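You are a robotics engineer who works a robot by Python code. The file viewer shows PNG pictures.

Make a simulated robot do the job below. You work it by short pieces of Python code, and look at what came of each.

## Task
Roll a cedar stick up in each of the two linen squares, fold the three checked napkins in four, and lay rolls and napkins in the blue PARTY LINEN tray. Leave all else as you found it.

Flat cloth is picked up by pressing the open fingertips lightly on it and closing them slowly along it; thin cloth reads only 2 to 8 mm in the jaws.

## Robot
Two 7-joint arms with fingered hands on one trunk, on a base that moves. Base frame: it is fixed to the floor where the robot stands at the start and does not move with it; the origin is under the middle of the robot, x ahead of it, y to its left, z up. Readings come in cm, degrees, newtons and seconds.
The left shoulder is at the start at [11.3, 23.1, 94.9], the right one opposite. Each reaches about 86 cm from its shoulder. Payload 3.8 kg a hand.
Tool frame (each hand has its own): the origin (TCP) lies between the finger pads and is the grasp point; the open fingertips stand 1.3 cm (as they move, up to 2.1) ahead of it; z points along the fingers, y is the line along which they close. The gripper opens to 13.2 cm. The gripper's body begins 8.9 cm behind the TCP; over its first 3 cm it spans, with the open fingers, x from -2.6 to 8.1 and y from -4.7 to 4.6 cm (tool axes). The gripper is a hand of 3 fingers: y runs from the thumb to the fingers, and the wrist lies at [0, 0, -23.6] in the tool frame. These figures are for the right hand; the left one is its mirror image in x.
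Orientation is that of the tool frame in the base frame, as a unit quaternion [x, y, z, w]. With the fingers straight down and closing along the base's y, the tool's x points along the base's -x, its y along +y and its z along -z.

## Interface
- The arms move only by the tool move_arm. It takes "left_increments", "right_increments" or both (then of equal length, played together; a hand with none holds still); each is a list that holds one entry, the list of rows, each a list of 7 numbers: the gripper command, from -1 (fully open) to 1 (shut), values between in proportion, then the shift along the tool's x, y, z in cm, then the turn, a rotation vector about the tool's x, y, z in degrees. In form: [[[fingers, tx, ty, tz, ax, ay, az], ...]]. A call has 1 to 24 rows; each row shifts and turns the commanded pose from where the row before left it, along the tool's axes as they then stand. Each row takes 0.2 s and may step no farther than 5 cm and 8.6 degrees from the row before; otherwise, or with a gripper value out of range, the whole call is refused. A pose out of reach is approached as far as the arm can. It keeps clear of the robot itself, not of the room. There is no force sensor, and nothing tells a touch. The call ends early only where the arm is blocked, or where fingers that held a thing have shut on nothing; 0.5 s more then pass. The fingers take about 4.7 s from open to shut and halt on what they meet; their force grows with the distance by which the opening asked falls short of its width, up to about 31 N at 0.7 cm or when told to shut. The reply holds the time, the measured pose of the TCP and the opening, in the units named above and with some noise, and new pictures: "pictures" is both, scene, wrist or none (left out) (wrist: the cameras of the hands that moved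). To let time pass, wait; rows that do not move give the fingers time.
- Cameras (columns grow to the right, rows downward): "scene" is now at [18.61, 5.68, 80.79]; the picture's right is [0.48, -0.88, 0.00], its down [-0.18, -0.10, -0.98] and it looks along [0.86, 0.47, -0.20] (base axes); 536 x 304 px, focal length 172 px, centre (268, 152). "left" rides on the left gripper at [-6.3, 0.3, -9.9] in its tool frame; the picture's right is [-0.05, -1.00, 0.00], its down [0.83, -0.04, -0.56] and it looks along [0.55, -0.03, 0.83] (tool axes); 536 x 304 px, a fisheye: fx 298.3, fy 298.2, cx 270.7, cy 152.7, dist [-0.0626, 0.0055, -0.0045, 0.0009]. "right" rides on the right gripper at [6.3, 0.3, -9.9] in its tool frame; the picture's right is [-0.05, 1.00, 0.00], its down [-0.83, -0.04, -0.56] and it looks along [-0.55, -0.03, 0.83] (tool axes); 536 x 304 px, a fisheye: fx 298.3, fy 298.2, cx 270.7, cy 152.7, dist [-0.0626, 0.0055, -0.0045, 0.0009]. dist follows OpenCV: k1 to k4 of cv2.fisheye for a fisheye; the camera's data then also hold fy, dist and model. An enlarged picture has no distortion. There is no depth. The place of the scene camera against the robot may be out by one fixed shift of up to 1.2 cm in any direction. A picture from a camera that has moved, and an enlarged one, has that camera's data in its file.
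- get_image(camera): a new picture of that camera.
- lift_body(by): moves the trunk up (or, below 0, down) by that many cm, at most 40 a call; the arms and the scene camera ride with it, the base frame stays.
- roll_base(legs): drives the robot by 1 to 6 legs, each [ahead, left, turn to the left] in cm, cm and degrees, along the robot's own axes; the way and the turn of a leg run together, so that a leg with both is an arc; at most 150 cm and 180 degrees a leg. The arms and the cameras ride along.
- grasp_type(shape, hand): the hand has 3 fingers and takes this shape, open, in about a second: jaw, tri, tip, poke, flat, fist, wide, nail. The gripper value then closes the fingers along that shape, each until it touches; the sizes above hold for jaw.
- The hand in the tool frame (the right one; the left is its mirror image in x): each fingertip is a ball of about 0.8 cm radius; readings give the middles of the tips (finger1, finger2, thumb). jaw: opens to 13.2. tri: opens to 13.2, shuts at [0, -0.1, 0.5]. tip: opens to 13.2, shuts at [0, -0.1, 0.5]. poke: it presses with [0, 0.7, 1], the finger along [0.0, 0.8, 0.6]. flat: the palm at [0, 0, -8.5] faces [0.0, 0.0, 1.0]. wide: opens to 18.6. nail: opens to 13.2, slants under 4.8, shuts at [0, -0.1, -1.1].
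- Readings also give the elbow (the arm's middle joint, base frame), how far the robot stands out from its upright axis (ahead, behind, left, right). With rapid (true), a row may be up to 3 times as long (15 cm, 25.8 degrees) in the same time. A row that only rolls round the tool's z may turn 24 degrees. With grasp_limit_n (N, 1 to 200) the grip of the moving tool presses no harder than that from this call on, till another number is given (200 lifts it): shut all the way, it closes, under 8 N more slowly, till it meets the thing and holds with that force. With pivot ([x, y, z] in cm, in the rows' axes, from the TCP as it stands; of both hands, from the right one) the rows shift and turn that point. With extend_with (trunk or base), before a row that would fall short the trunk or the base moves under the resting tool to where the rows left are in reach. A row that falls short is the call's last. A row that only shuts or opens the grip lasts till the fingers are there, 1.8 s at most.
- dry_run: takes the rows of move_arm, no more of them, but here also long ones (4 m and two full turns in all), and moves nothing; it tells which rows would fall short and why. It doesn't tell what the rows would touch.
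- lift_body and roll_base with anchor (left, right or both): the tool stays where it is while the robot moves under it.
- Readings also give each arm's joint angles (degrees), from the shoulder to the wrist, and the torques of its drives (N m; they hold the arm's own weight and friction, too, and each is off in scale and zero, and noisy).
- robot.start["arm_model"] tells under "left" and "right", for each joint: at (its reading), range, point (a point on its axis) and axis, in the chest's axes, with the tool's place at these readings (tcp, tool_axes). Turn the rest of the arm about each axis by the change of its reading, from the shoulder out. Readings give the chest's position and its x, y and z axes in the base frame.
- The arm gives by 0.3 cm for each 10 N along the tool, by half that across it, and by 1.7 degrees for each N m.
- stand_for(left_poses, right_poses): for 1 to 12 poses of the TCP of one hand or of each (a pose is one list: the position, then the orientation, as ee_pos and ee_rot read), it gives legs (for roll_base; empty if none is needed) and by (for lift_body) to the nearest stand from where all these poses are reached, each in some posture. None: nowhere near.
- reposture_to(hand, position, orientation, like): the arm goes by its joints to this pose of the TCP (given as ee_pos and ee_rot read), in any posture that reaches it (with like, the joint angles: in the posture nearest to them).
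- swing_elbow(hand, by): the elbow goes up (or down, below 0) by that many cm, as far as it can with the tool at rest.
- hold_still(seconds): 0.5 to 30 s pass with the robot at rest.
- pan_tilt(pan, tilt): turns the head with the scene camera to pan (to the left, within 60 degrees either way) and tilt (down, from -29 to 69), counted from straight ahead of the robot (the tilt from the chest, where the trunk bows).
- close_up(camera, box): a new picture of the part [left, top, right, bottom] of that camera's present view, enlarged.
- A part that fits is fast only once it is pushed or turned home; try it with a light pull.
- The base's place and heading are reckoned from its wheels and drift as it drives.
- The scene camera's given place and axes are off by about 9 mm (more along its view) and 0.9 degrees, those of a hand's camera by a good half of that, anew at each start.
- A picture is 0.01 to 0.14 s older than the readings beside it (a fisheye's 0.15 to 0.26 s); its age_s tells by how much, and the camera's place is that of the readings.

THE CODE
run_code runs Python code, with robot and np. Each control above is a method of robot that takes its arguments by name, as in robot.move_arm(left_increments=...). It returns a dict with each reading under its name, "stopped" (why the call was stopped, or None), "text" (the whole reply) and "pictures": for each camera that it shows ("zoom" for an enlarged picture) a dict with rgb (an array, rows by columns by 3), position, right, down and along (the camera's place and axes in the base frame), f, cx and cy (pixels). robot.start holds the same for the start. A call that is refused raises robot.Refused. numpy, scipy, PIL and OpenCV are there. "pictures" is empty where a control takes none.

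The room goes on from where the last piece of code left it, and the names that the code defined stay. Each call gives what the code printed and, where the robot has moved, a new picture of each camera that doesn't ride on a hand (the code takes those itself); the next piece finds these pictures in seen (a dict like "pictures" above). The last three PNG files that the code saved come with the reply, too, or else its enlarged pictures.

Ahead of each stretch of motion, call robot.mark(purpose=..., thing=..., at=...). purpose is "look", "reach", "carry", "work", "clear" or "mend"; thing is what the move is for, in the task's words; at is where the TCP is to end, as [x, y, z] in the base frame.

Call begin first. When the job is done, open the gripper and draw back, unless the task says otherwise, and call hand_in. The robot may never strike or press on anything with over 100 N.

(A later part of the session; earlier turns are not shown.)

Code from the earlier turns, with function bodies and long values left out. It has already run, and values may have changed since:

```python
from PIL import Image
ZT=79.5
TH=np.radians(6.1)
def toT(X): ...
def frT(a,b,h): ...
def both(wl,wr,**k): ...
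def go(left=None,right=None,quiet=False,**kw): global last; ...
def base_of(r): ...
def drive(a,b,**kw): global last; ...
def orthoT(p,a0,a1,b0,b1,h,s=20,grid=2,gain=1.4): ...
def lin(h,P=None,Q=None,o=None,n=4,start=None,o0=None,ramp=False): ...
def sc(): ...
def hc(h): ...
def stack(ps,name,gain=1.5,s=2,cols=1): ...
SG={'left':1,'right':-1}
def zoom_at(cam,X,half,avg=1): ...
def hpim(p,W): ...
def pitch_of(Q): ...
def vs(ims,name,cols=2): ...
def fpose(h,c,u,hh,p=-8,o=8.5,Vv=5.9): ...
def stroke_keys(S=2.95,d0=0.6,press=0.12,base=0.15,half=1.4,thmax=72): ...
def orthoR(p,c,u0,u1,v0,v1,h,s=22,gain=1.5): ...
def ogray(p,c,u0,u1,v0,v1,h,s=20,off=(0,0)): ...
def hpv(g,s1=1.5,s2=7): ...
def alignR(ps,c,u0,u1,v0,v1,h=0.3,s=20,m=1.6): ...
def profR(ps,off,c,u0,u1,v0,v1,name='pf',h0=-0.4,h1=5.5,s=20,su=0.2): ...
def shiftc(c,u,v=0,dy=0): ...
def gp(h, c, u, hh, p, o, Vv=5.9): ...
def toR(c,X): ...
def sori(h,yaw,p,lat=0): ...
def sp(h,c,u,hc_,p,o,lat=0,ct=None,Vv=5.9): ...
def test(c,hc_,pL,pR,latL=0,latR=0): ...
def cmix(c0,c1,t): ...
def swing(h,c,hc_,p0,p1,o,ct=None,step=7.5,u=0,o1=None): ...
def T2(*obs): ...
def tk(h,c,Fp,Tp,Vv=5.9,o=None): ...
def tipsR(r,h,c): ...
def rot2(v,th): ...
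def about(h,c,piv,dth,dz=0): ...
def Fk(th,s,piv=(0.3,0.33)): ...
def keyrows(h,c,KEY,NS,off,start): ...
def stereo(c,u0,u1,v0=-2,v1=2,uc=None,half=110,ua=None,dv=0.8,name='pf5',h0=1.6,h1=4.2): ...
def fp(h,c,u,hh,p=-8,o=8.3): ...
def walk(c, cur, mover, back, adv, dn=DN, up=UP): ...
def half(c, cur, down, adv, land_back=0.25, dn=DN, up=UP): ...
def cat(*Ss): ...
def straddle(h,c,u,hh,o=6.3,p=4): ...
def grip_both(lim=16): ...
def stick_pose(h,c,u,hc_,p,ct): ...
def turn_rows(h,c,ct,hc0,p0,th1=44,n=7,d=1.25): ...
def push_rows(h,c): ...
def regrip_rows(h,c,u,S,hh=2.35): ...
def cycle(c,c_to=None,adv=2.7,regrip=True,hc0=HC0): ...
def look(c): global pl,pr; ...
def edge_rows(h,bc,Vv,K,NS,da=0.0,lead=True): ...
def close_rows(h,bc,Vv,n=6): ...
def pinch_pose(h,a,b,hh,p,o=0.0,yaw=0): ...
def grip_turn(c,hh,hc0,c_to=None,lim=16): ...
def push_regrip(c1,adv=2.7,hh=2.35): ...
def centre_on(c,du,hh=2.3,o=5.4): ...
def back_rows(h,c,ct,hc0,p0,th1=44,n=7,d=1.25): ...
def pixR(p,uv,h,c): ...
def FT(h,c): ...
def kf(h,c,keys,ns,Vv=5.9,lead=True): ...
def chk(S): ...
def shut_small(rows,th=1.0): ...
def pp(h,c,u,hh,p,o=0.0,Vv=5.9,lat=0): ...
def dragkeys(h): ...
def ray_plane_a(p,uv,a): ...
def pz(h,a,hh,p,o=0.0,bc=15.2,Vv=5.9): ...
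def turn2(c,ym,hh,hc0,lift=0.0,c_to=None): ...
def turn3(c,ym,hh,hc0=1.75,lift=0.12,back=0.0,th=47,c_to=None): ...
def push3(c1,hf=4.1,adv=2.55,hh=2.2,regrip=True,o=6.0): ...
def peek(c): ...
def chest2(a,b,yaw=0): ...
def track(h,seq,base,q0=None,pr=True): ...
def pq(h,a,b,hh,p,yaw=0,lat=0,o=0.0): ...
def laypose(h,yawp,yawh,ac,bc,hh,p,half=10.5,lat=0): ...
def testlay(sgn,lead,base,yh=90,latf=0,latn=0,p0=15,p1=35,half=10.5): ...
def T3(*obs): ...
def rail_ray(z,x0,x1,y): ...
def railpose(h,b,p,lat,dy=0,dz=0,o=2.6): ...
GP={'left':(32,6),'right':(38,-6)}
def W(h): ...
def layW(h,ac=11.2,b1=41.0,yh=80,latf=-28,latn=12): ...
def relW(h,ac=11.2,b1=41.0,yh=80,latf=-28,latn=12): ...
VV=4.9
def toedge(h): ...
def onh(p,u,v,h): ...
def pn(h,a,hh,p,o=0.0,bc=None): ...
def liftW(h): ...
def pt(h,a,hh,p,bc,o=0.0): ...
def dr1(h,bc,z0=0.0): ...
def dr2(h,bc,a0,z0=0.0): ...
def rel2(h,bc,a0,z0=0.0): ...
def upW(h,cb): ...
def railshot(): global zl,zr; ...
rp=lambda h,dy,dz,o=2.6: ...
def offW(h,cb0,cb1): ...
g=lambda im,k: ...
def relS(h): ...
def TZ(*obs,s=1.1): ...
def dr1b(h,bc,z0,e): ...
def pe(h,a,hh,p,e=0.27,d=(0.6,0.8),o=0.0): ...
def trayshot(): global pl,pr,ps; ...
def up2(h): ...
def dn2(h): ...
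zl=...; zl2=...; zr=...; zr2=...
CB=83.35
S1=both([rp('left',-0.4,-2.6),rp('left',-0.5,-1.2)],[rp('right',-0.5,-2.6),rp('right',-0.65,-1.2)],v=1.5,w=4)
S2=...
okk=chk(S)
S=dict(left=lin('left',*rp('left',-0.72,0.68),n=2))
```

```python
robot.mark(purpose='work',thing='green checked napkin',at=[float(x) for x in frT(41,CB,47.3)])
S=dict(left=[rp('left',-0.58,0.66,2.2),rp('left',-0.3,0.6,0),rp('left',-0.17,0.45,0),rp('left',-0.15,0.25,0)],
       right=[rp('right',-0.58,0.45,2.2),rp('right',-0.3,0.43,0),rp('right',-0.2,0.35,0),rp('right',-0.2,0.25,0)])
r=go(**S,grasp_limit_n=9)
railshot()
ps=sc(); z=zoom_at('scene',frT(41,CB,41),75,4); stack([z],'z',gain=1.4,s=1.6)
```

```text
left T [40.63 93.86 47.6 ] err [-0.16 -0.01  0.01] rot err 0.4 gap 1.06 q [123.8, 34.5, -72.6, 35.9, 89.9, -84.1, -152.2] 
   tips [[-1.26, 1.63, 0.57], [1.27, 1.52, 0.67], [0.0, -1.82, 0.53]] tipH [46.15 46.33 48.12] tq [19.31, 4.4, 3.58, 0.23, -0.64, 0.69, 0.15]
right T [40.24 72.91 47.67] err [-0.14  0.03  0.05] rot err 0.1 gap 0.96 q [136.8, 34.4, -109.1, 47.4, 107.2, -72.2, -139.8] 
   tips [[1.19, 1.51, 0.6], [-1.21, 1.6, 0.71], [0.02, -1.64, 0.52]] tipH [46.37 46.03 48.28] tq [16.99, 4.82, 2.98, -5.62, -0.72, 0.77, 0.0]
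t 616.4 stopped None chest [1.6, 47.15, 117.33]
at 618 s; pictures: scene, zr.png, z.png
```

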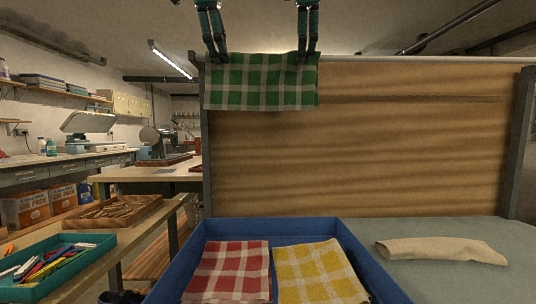

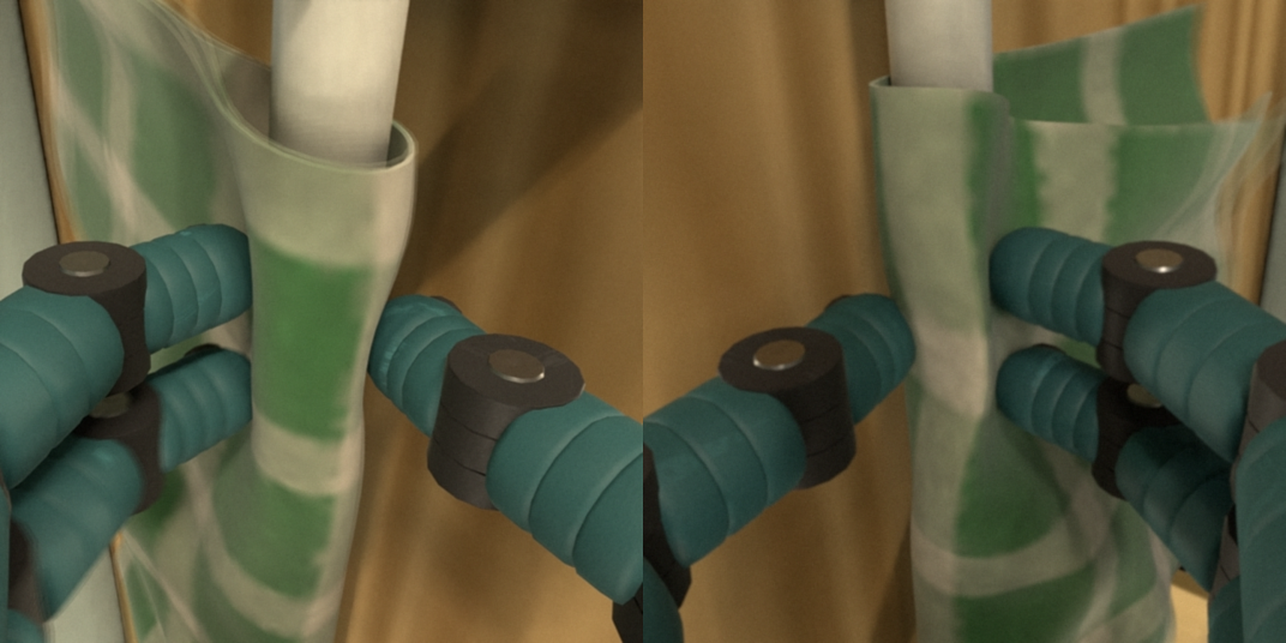

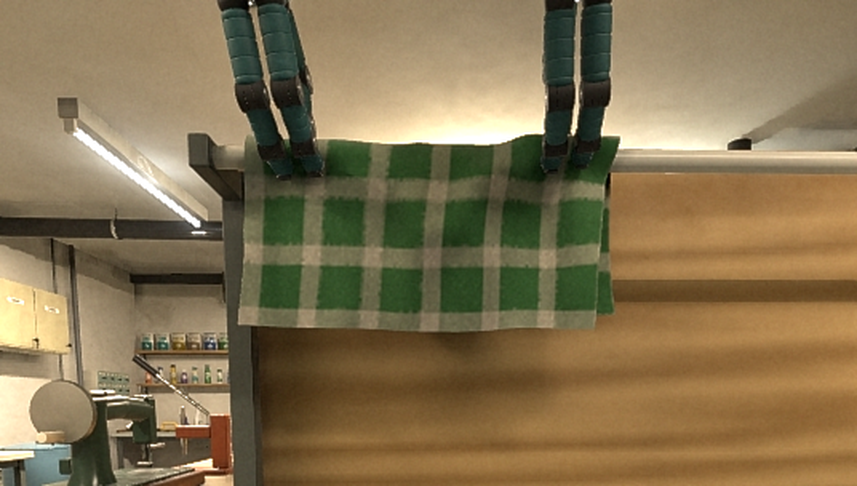

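```python
robot.mark(purpose='carry',thing='green checked napkin',at=[float(x) for x in frT(11,41,2)])
S=dict(left=lin('left',*rp('left',-0.15,-2.4,0),n=9),right=lin('right',*rp('right',-0.2,-2.4,0),n=9))
r=go(**S)
railshot()
ps=sc(); z=zoom_at('scene',frT(41,CB,41),75,4); stack([z],'z',gain=1.4,s=1.6)
S=both(offW('left',83.6,83.0),offW('right',83.6,83.0),v=2.2,w=5)
print(chk(S))
```

```text
left T [39.32 94.16 49.77] err [-0.07  0.01 -0.06] rot err 0.4 gap 0.36 q [125.5, 36.1, -71.6, 37.8, 89.9, -86.6, -151.3] 
   tips [[-1.21, 0.7, 0.31], [1.22, 0.52, 0.38], [0.03, -0.69, 0.18]] tipH [49.04 49.27 49.99] tq [19.05, 3.11, 3.39, -0.03, -0.31, 0.17, 0.05]
right T [38.76 73.13 49.69] err [-0.01 -0.03 -0.01] rot err 0.2 gap 0.34 q [139.1, 35.7, -108.1, 49.3, 107.1, -74.4, -139.0] 
   tips [[1.29, 0.79, 0.39], [-1.24, 0.74, 0.42], [0.0, -0.61, 0.2]] tipH [49.01 48.8  49.91] tq [16.53, 4.37, 3.07, -4.76, -0.4, 0.4, 0.01]
t 620.5 stopped None chest [1.65, 47.15, 117.33]
left 18 max step 2.49 2.11
right 18 max step 2.46 2.35
True
at 621 s; pictures: scene, zr.png, z.png
```

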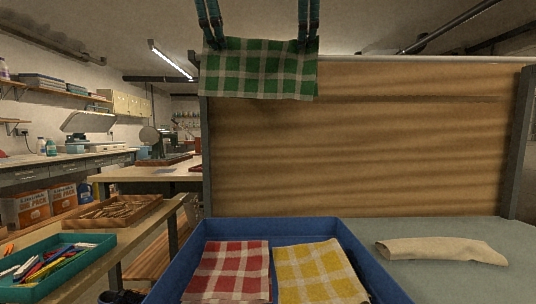

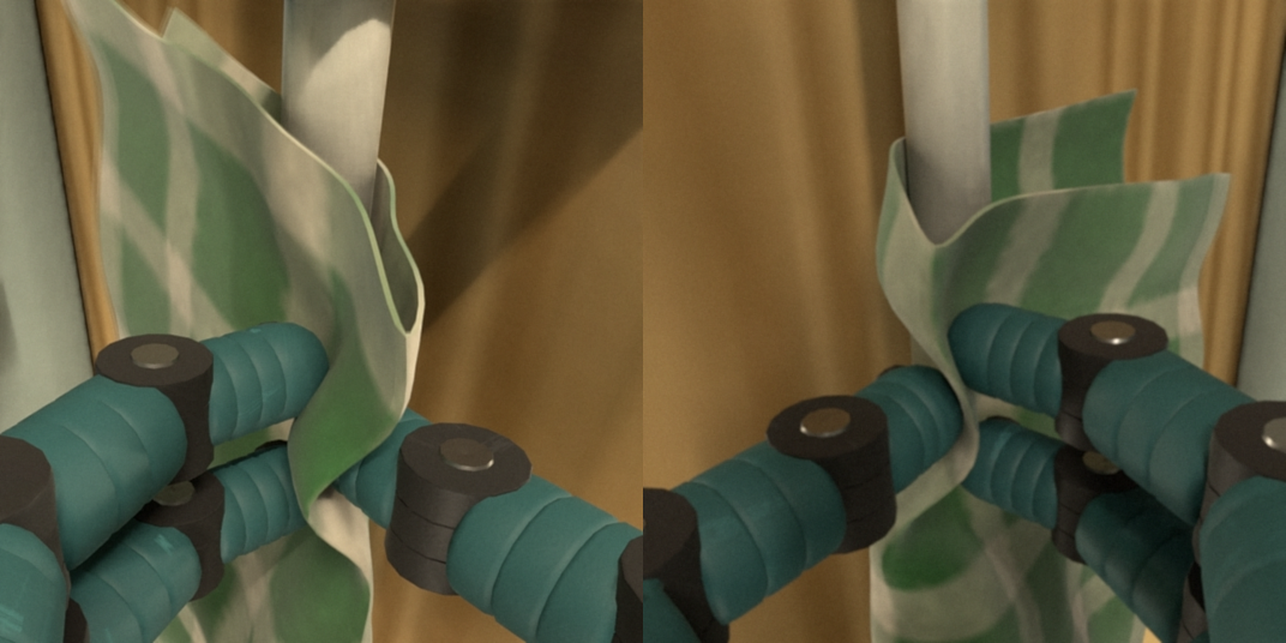

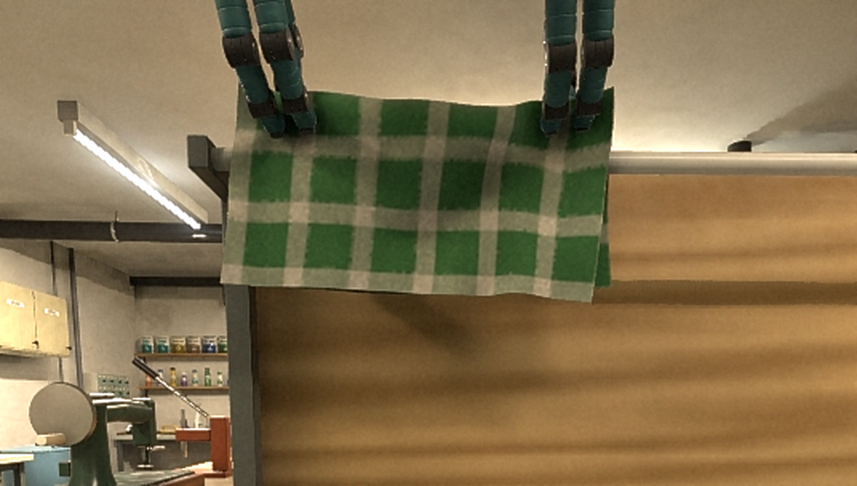

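```python
r=go(**S)
ps=sc(); stack([ps],'s',gain=1.3,s=2.2)
pl=hc('left'); pr=hc('right'); stack([pl,pr],'hands',gain=1.4,s=1.6)
```

```text
left T [22.27 93.49 41.45] err [-0.02 -0.01 -0.  ] rot err 0.1 gap 0.36 q [119.3, 60.3, -70.2, 98.5, 97.3, -88.4, -114.4] 
   tips [[-1.21, 0.7, 0.31], [1.22, 0.52, 0.38], [0.03, -0.69, 0.18]] tipH [40.76 41.   41.58] tq [14.58, 1.81, 5.97, -1.03, -0.45, 0.0, 0.06]
right T [22.35 72.65 41.41] err [ 0.06  0.05 -0.04] rot err 0.2 gap 0.36 q [145.1, 53.6, -106.1, 94.8, 109.9, -78.3, -115.0] 
   tips [[1.29, 0.79, 0.39], [-1.24, 0.74, 0.42], [0.0, -0.61, 0.2]] tipH [40.85 40.6  41.49] tq [13.08, 1.82, 4.71, -4.8, -0.36, 0.08, 0.02]
t 625.3 stopped None chest [1.63, 47.14, 117.35]
at 625 s; pictures: scene, s.png, hands.png
```

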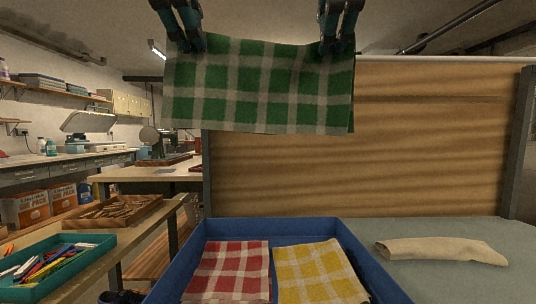

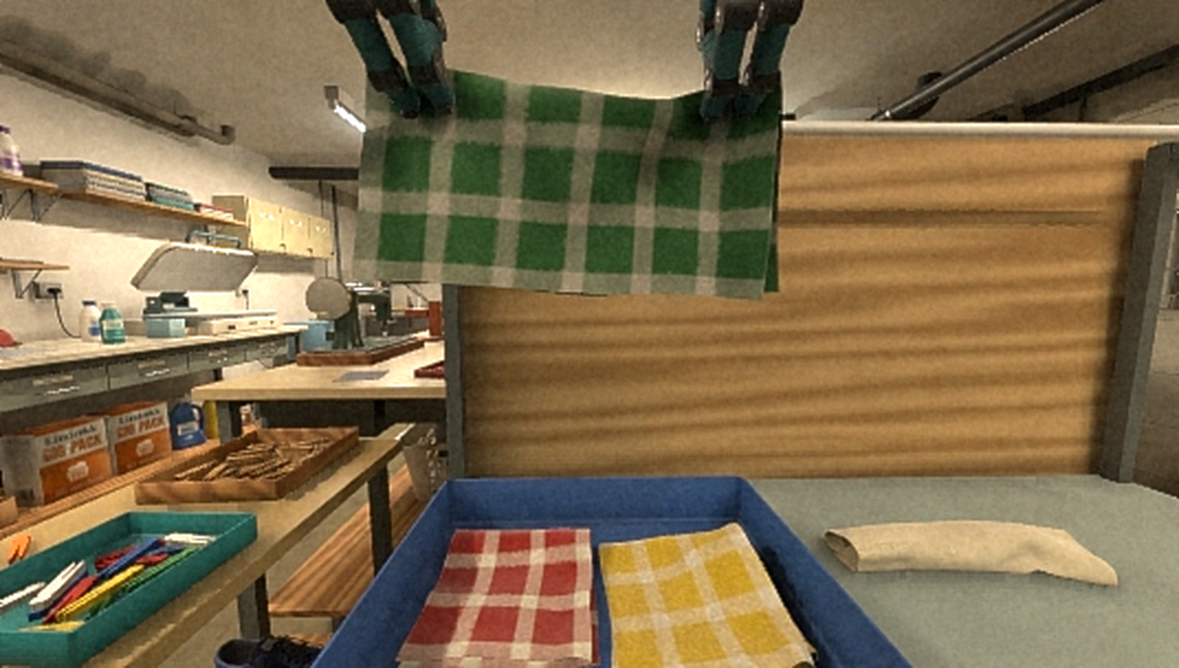

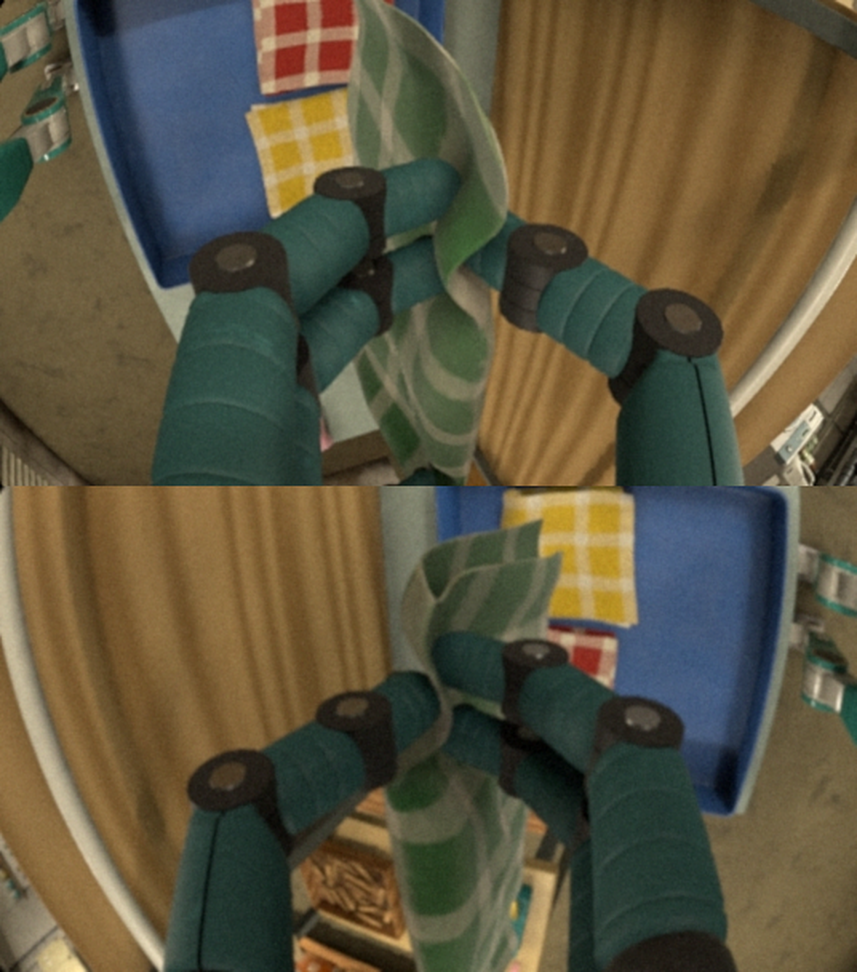

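```python
r=drive(-37.3,44.7)
r=robot.pan_tilt(pan=0,tilt=45); last=r
x,y,hd=base_of(last); B=(*toT([x,y,ZT])[:2],hd-np.degrees(TH))
def layW2(h,ac=11.2,b1=41.0,yh=80,latf=-28,latn=12):
    lt=latf if h=='right' else latn; l0=GP[h][1]; hf=2.2 if h=='right' else 1.8; H=12.6 if h=='right' else 11.9
    return [laypose(h,22,yh/4,13.8,b1+6.5,35,23,10.5,(lt+3*l0)/4),laypose(h,45,yh/2,13.0,b1+10,28.5,22,10.5,(lt+l0)/2),laypose(h,67,yh*.74,12.2,b1+13.3,22,19,10.5,(3*lt+l0)/4),
            laypose(h,86,yh-4,11.4,b1+15.0,H+3.3,16,10.5,lt),laypose(h,90,yh,ac,b1+13.2,H+0.3,15,10.5,lt),laypose(h,90,yh,ac,b1+10.3,H-1.2,17,10.5,lt),laypose(h,90,yh,ac,b1+5.8,H-4.8,22,10.5,lt),laypose(h,90,yh,ac,b1,hf,30,10.5,lt)]
S=both(layW2('left'),layW2('right'),v=2.4,w=6)
print(chk(S))
for h in SG: track(h,S[h],B)
ps=sc(); Image.fromarray(orthoT(ps,-6,40,20,70,0,s=14)).save('o.png')
```

```text
base [-37.65  45.82] 5.5 None [55.0, 28.0, 45.0, 40.0]
left 25 max step 2.29 5.51
right 25 max step 2.59 5.58
True
left maxerr 0.00 q end [ 99   3 -98  82  76 -96   0] margin [51 26 49 16 67 19 61]
right maxerr 0.00 q end [  95   42 -109   91   41  -27 -145] margin [26 43 34 50 55 38  6]
at 631 s; pictures: scene, o.png
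```

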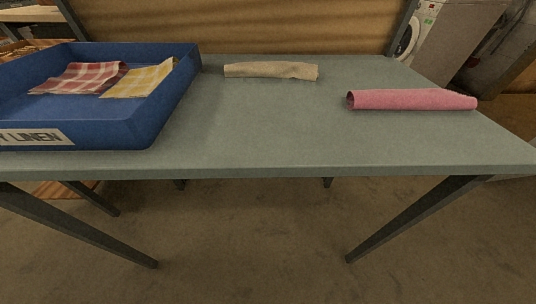

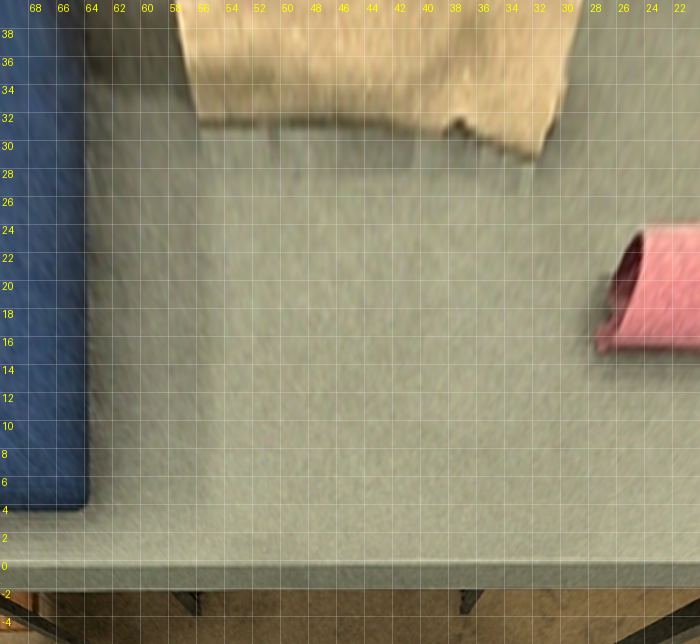

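```python
robot.mark(purpose='carry',thing='green checked napkin',at=[float(x) for x in frT(11.2,41,2)])
S=both(layW2('left'),layW2('right'),v=2.52,w=6.2); print(len(S['left']))
r=go(**S)
ps=sc(); stack([ps],'s',gain=1.3,s=2.2)
pl=hc('left'); pr=hc('right'); stack([pl,pr],'hands',gain=1.4,s=1.6)
Image.fromarray(orthoT(ps,-8,30,32,60,0.4,s=20)).save('o.png')
```

```text
24
left T [ 0.64 41.03  2.15] err [ 0.08  0.25 -0.07] rot err 0.2 gap 0.36 q [99.0, 2.9, -98.0, 82.5, 75.3, -95.7, 0.0] 
   tips [[-1.21, 0.7, 0.31], [1.17, 0.58, 0.39], [0.03, -0.69, 0.18]] tipH [1.32 1.74 2.35] tq [13.68, 1.7, 5.45, 1.43, 0.51, -0.29, 0.11]
right T [21.32 41.02  2.39] err [-0.11  0.2  -0.19] rot err 0.7 gap 0.38 q [96.0, 42.0, -110.8, 91.3, 39.5, -26.9, -142.6] 
   tips [[1.17, 0.68, 0.38], [-1.24, 0.74, 0.42], [-0.01, -0.7, 0.17]] tipH [2.24 1.19 2.6 ] tq [17.62, 5.9, 6.46, -3.31, -0.58, -0.19, 0.05]
t 636.1 stopped None chest [-3.61, 8.98, 117.35]
at 636 s; pictures: scene, s.png, hands.png, o.png
```

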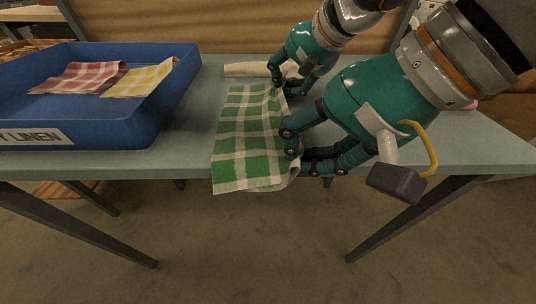

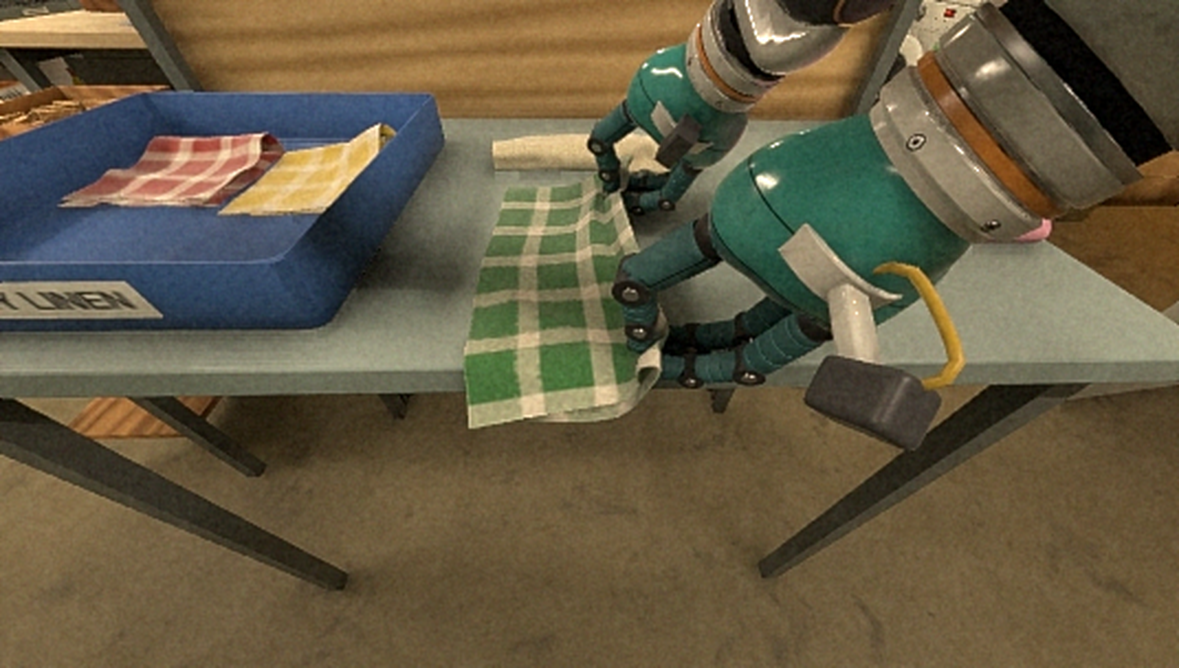

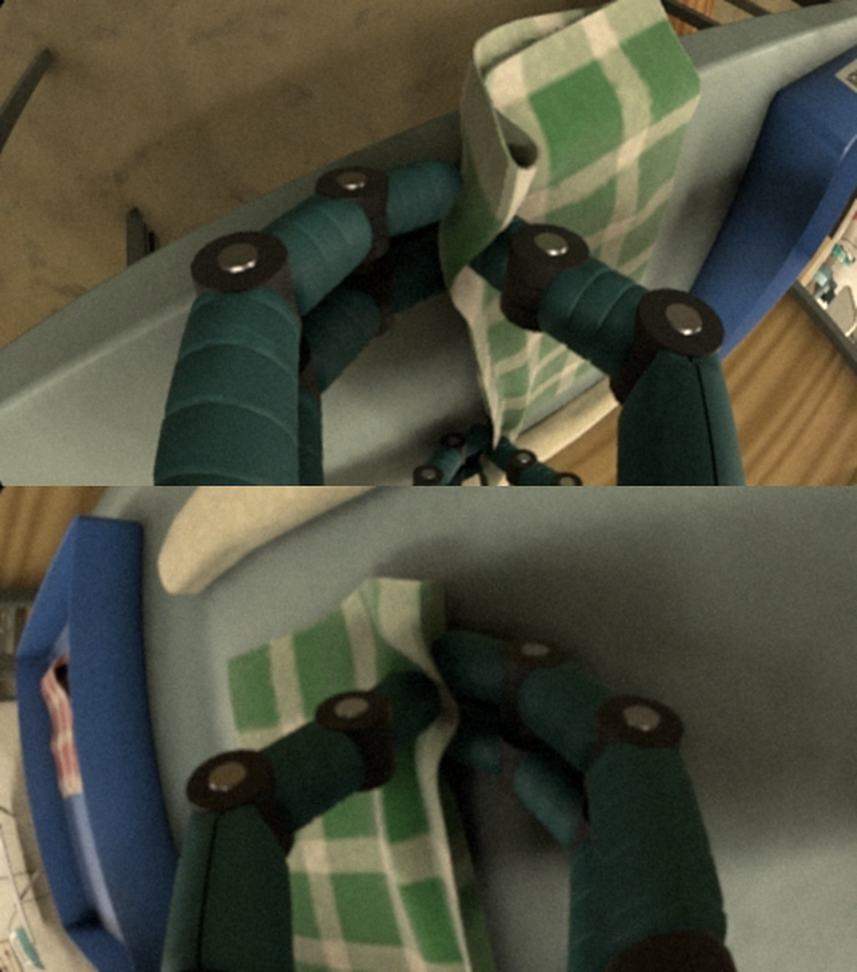

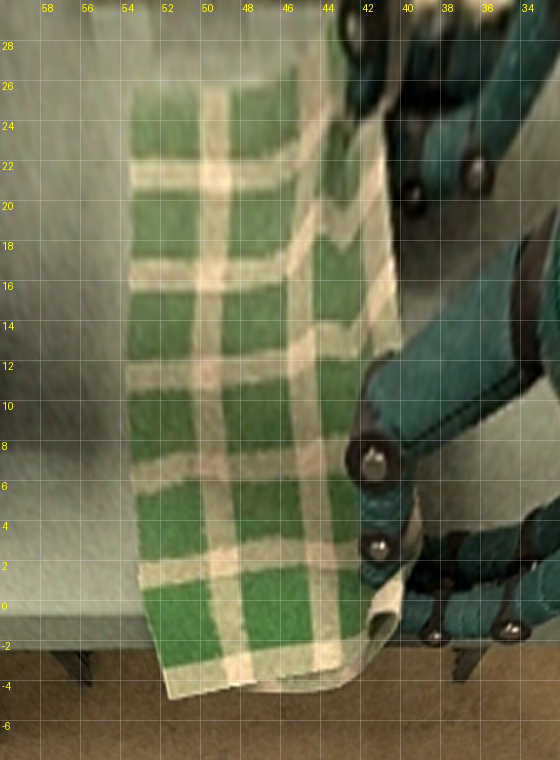

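```python
robot.mark(purpose='clear',thing='green checked napkin',at=[float(x) for x in frT(11.2,36,5)])
S={h:relS(h) for h in SG}
okk=chk(S); print(okk)
if okk:
    r=go(**S)
    ps=sc(); stack([ps],'s',gain=1.3,s=2.2)
    Image.fromarray(orthoT(ps,-8,30,32,60,0.4,s=20)).save('o.png')
    pl=hc('left'); pr=hc('right'); stack([pl,pr],'hands',gain=1.4,s=1.6)
```

```text
left 11 max step 1.18 5.08
right 11 max step 1.22 5.32
True
left T [ 0.56 36.08  5.18] err [-0.04  0.13 -0.11] rot err 0.4 gap 2.96 q [99.0, 12.4, -89.0, 91.0, 76.2, -82.4, -9.5] 
   tips [[-1.19, 2.34, 0.6], [1.14, 2.28, 0.5], [-0.03, -2.36, 0.38]] tipH [4.03 4.47 5.2 ] tq [16.22, 2.98, 6.25, 0.93, -0.34, -0.31, 0.12]
right T [21.5  36.12  5.6 ] err [-0.01  0.14 -0.06] rot err 0.3 gap 2.94 q [113.8, 34.7, -125.5, 84.3, 90.5, -35.6, -172.2] 
   tips [[1.21, 2.3, 0.59], [-1.23, 2.31, 0.63], [0.01, -2.37, 0.43]] tipH [5.07 4.21 5.61] tq [18.07, 5.33, 4.04, -3.16, -0.27, 0.08, 0.09]
t 638.9 stopped None chest [-3.58, 8.98, 117.32]
at 639 s; pictures: scene, s.png, o.png, hands.png
```

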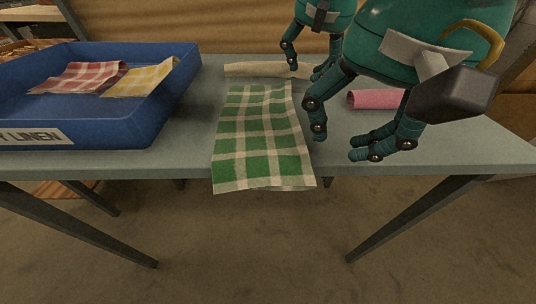

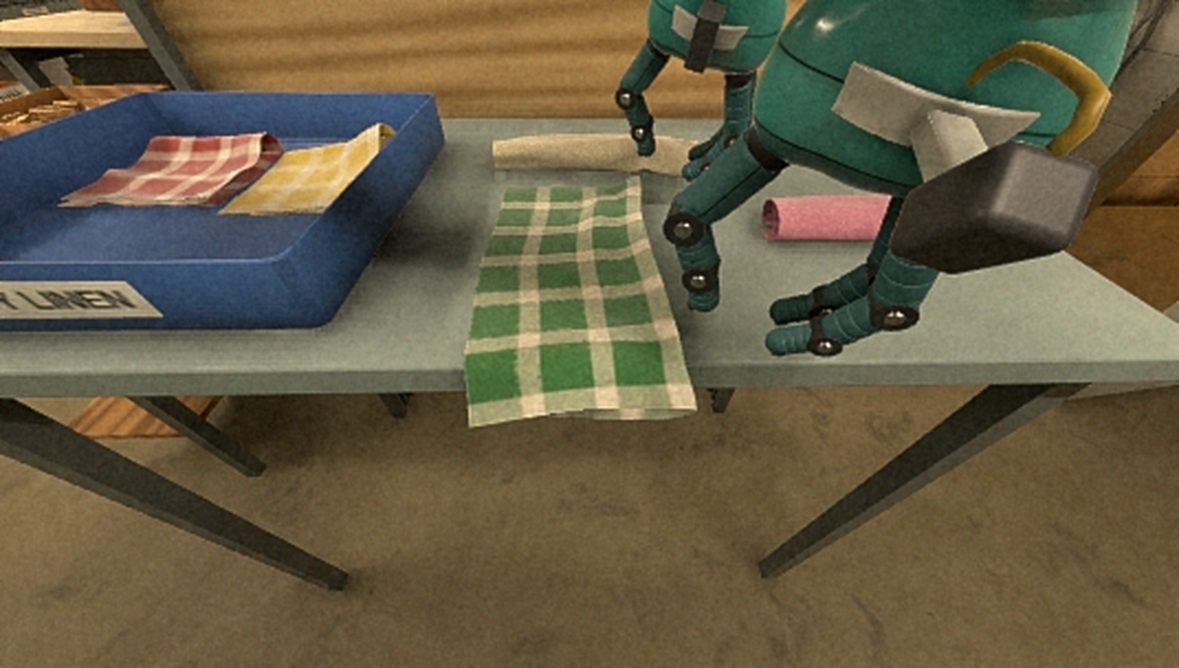

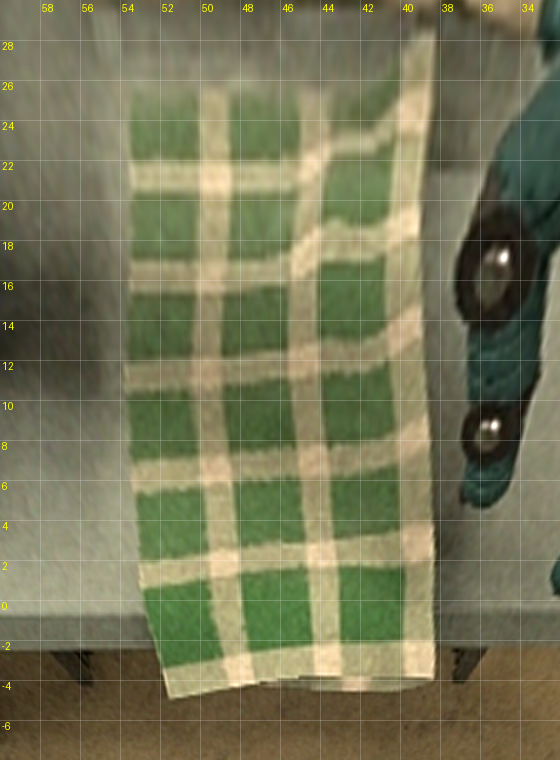

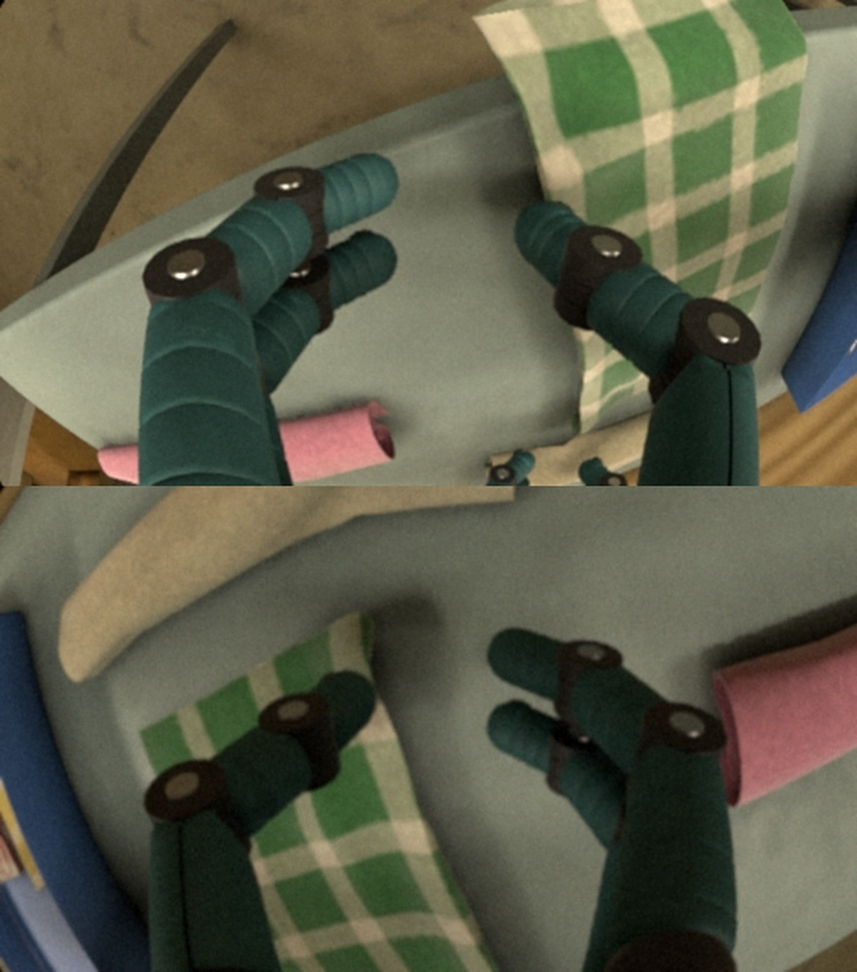

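```python
robot.mark(purpose='reach',thing='green checked napkin',at=[float(x) for x in frT(-1.5,45.5,0)])
BC=45.4; cE=(0,BC,0)
def toedge2(h):
    w=toedge(h)[:2]
    return w+[tk(h,cE,(-6.0,1.0),(3.2,4.0),VV),tk(h,cE,(-5.8,-3.2),(3.6,2.7),VV)]
S=both(toedge2('left'),toedge2('right'),v=3,w=8)
okk=chk(S); print(okk)
for h in SG: track(h,S[h],B)
if okk:
    r=go(**S)
    pl=hc('left'); pr=hc('right'); stack([pl,pr],'hands',gain=1.5,s=2)
```

```text
left 16 max step 3.12 7.15
right 16 max step 3.15 7.54
True
left maxerr 0.00 q end [  91   31 -108  126   35  -84  -50] margin [ 68  37  39  18  87  31 106]
right maxerr 0.00 q end [ 110   22 -125  126   38  -69  -32] margin [43 45 20 18 65 46  1]
left T [-1.3  50.43  0.08] err [ 0.05  0.13 -0.07] rot err 0.2 gap 9.34 q [90.4, 31.0, -108.2, 126.2, 34.1, -83.6, -50.6] 
   tips [[-1.18, 5.48, 0.52], [1.22, 5.49, 0.51], [-0.04, -5.6, 0.45]] tipH [-3.28 -3.27  2.68] tq [13.88, 1.9, 4.61, 2.05, -0.42, -0.39, 0.07]
right T [-1.33 40.62  0.13] err [ 0.02  0.12 -0.02] rot err 0.1 gap 9.32 q [108.4, 21.8, -124.4, 125.8, 38.5, -70.1, -32.6] 
   tips [[1.18, 5.53, 0.6], [-1.17, 5.54, 0.59], [-0.04, -5.62, 0.46]] tipH [-3.32 -3.32  2.73] tq [13.91, 4.14, 3.67, 0.66, -0.14, -0.35, -0.01]
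t 642.5 stopped None chest [-3.71, 8.97, 117.43]
at 642 s; pictures: scene, hands.png
```

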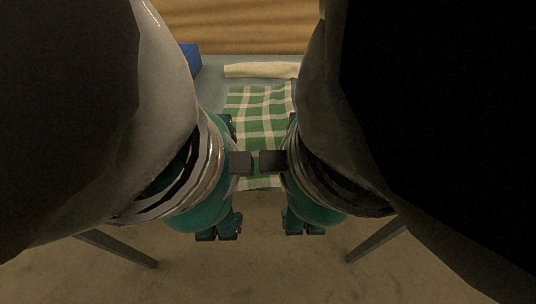

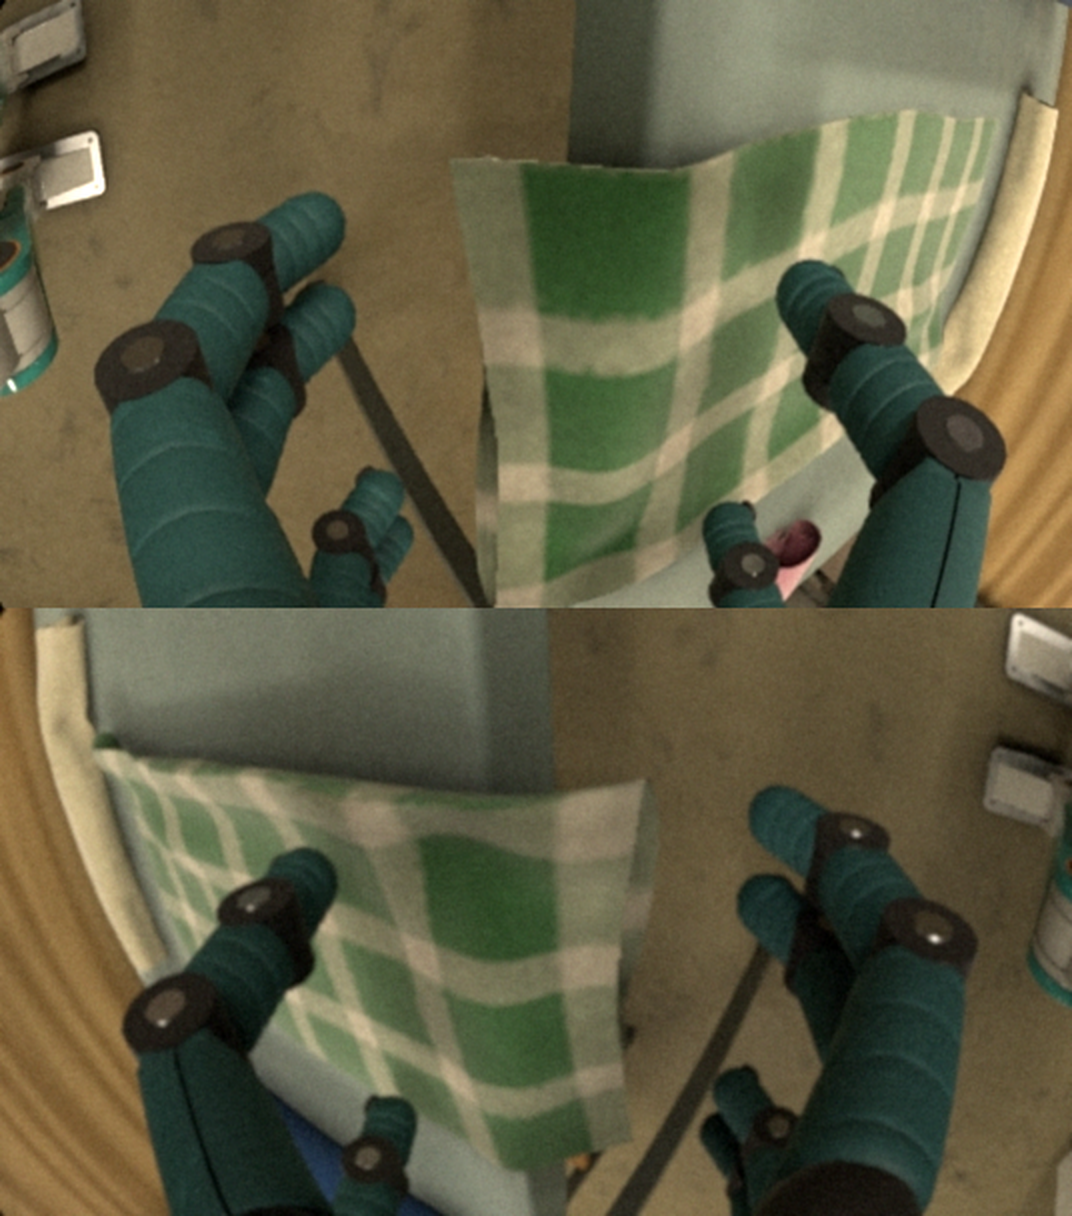

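```python
print('L top',onh(pl,655,100,-0.12),'low',onh(pl,571,100,-2.8))
print('R top',onh(pr,483,700-608,-0.12),'low',onh(pr,551,700-608,-2.8))
print('L corner',T3((pl,451,159),(pr,632,1140-608)))
print('mid',T3((pl,498,483),(pr,617,968-608)))
print('L edge',onh(pl,690,168,0.4),'R edge',onh(pr,420,785-608,1.3))
z1=zoom_at('left',frT(-2,51.5,-2.5),60,4); z2=zoom_at('right',frT(-2,51,-2.5),45,4); z3=zoom_at('right',frT(-2.5,40,-0.5),70,4); z4=zoom_at('left',frT(-2.5,41,-0.5),50,4)
stack([z1,z2['rgb']*1.3,z3['rgb']*1.3,z4],'z',gain=1.8,s=1.1,cols=2)
```

```text
L top [ 0.42 54.02 -0.12] low [ 0.39 53.31 -2.8 ]
R top [ 0.05 36.81 -0.12] low [ 0.1  37.46 -2.8 ]
L corner (array([-2.86, 52.52, -2.39]), [0.1, 0.1])
mid (array([-2.39, 43.54, -1.22]), [0.1, 0.1])
L edge [ 1.11 52.7   0.4 ] R edge [ 0.71 38.26  1.3 ]
at 642 s; pictures: z.png
```

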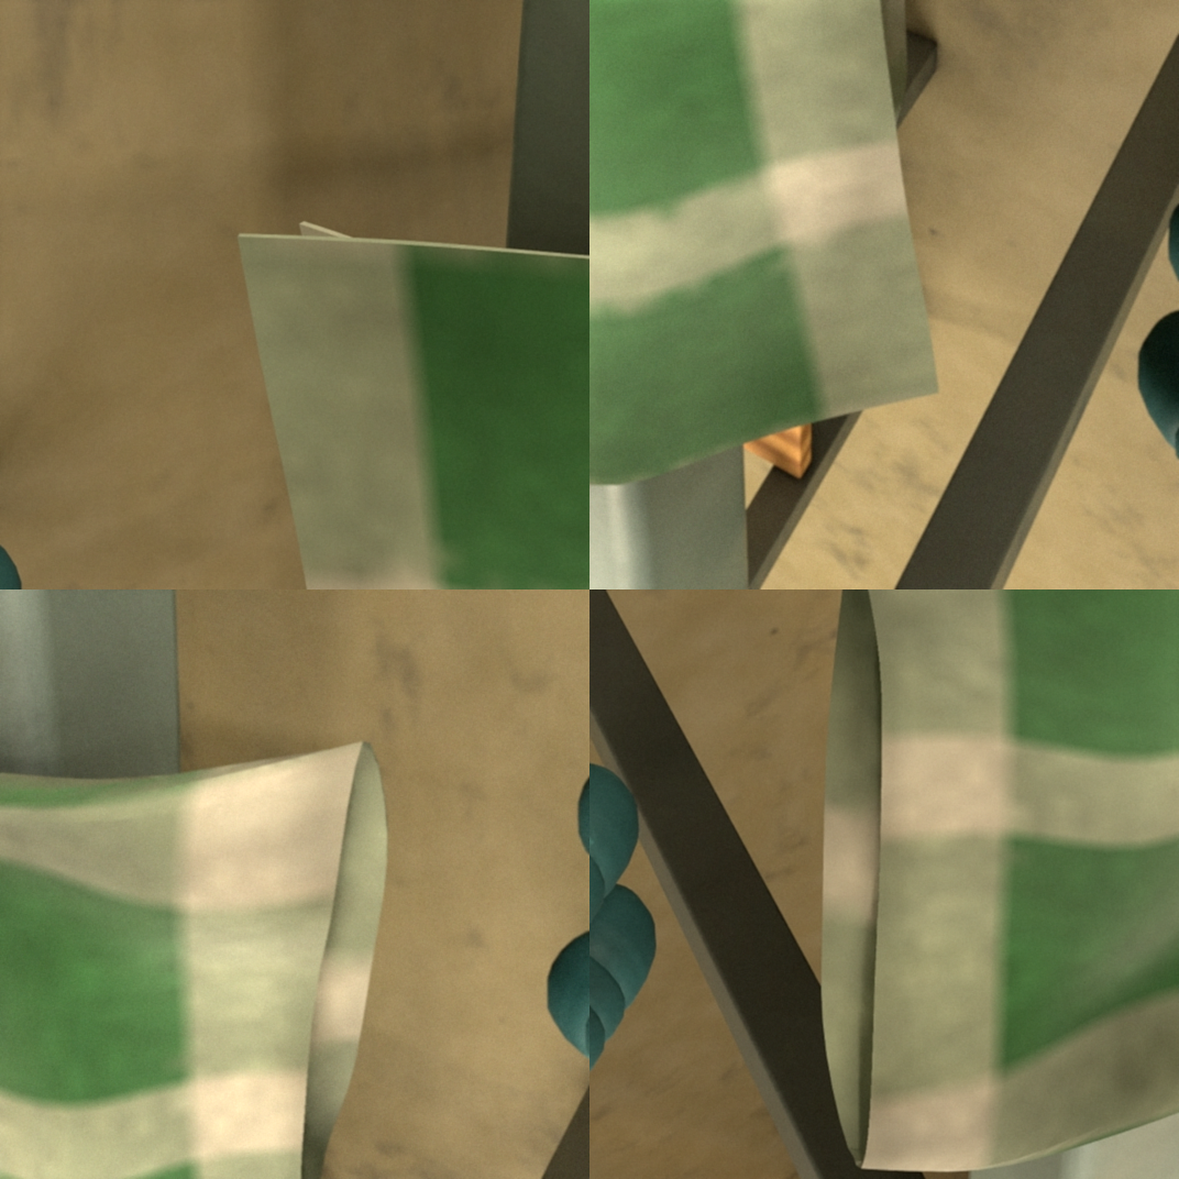

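```python
TA={'left':0.6,'right':0.28}
KC=[(-3.4,-4.0,3.8,2.4),(-1.15,-3.9,4.3,2.2),(-1.25,-3.1,3.7,2.3),(-1.7,-2.4,2.7,2.4),(-2.15,-1.4,1.5,2.6),(-2.3,-0.1,0.4,2.7)]
S={h:edge_rows(h,BC,VV,KC,[3,3,1,2,2,2]) for h in SG}
okk=chk(S); print(okk)
def edgeshot():
    global pl,pr
    pl=hc('left'); pr=hc('right'); stack([pl,pr],'hands',gain=1.6,s=1.6)
    z1=zoom_at('left',frT(-1.5,51,0.7),70,5); z2=zoom_at('right',frT(-1.5,49.5,0.7),45,5); z3=zoom_at('right',frT(-1.5,40,0.7),70,5); z4=zoom_at('left',frT(-1.5,42,0.7),45,5)
    stack([z1,z2['rgb']*1.3,z3['rgb']*1.3,z4],'z',gain=1.8,s=1.1,cols=2)
if okk:
    r=go(**S); edgeshot()
```

```text
left 13 max step 0.79 3.73
right 13 max step 0.63 4.12
True
left T [-0.64 50.43  1.59] err [ 0.05  0.13 -0.04] rot err 0.3 gap 2.7 q [89.4, 25.8, -113.3, 128.2, 21.2, -97.6, -43.3] 
   tips [[-1.29, 2.21, 0.47], [1.22, 2.01, 0.45], [0.0, -2.17, 0.39]] tipH [-0.33 -0.17  2.89] tq [13.93, 2.11, 4.37, 2.2, -0.61, -0.49, 0.09]
right T [-0.96 40.57  1.67] err [ 0.06  0.07 -0.  ] rot err 0.2 gap 2.28 q [106.2, 14.6, -127.3, 128.2, 30.0, -89.4, -22.8] 
   tips [[1.2, 2.01, 0.46], [-1.23, 1.92, 0.49], [0.04, -2.08, 0.34]] tipH [-0.11 -0.07  2.96] tq [12.93, 3.22, 3.18, 0.94, -0.23, -0.68, 0.01]
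t 645.6 stopped None chest [-3.63, 8.97, 117.36]
at 646 s; pictures: scene, hands.png, z.png
```

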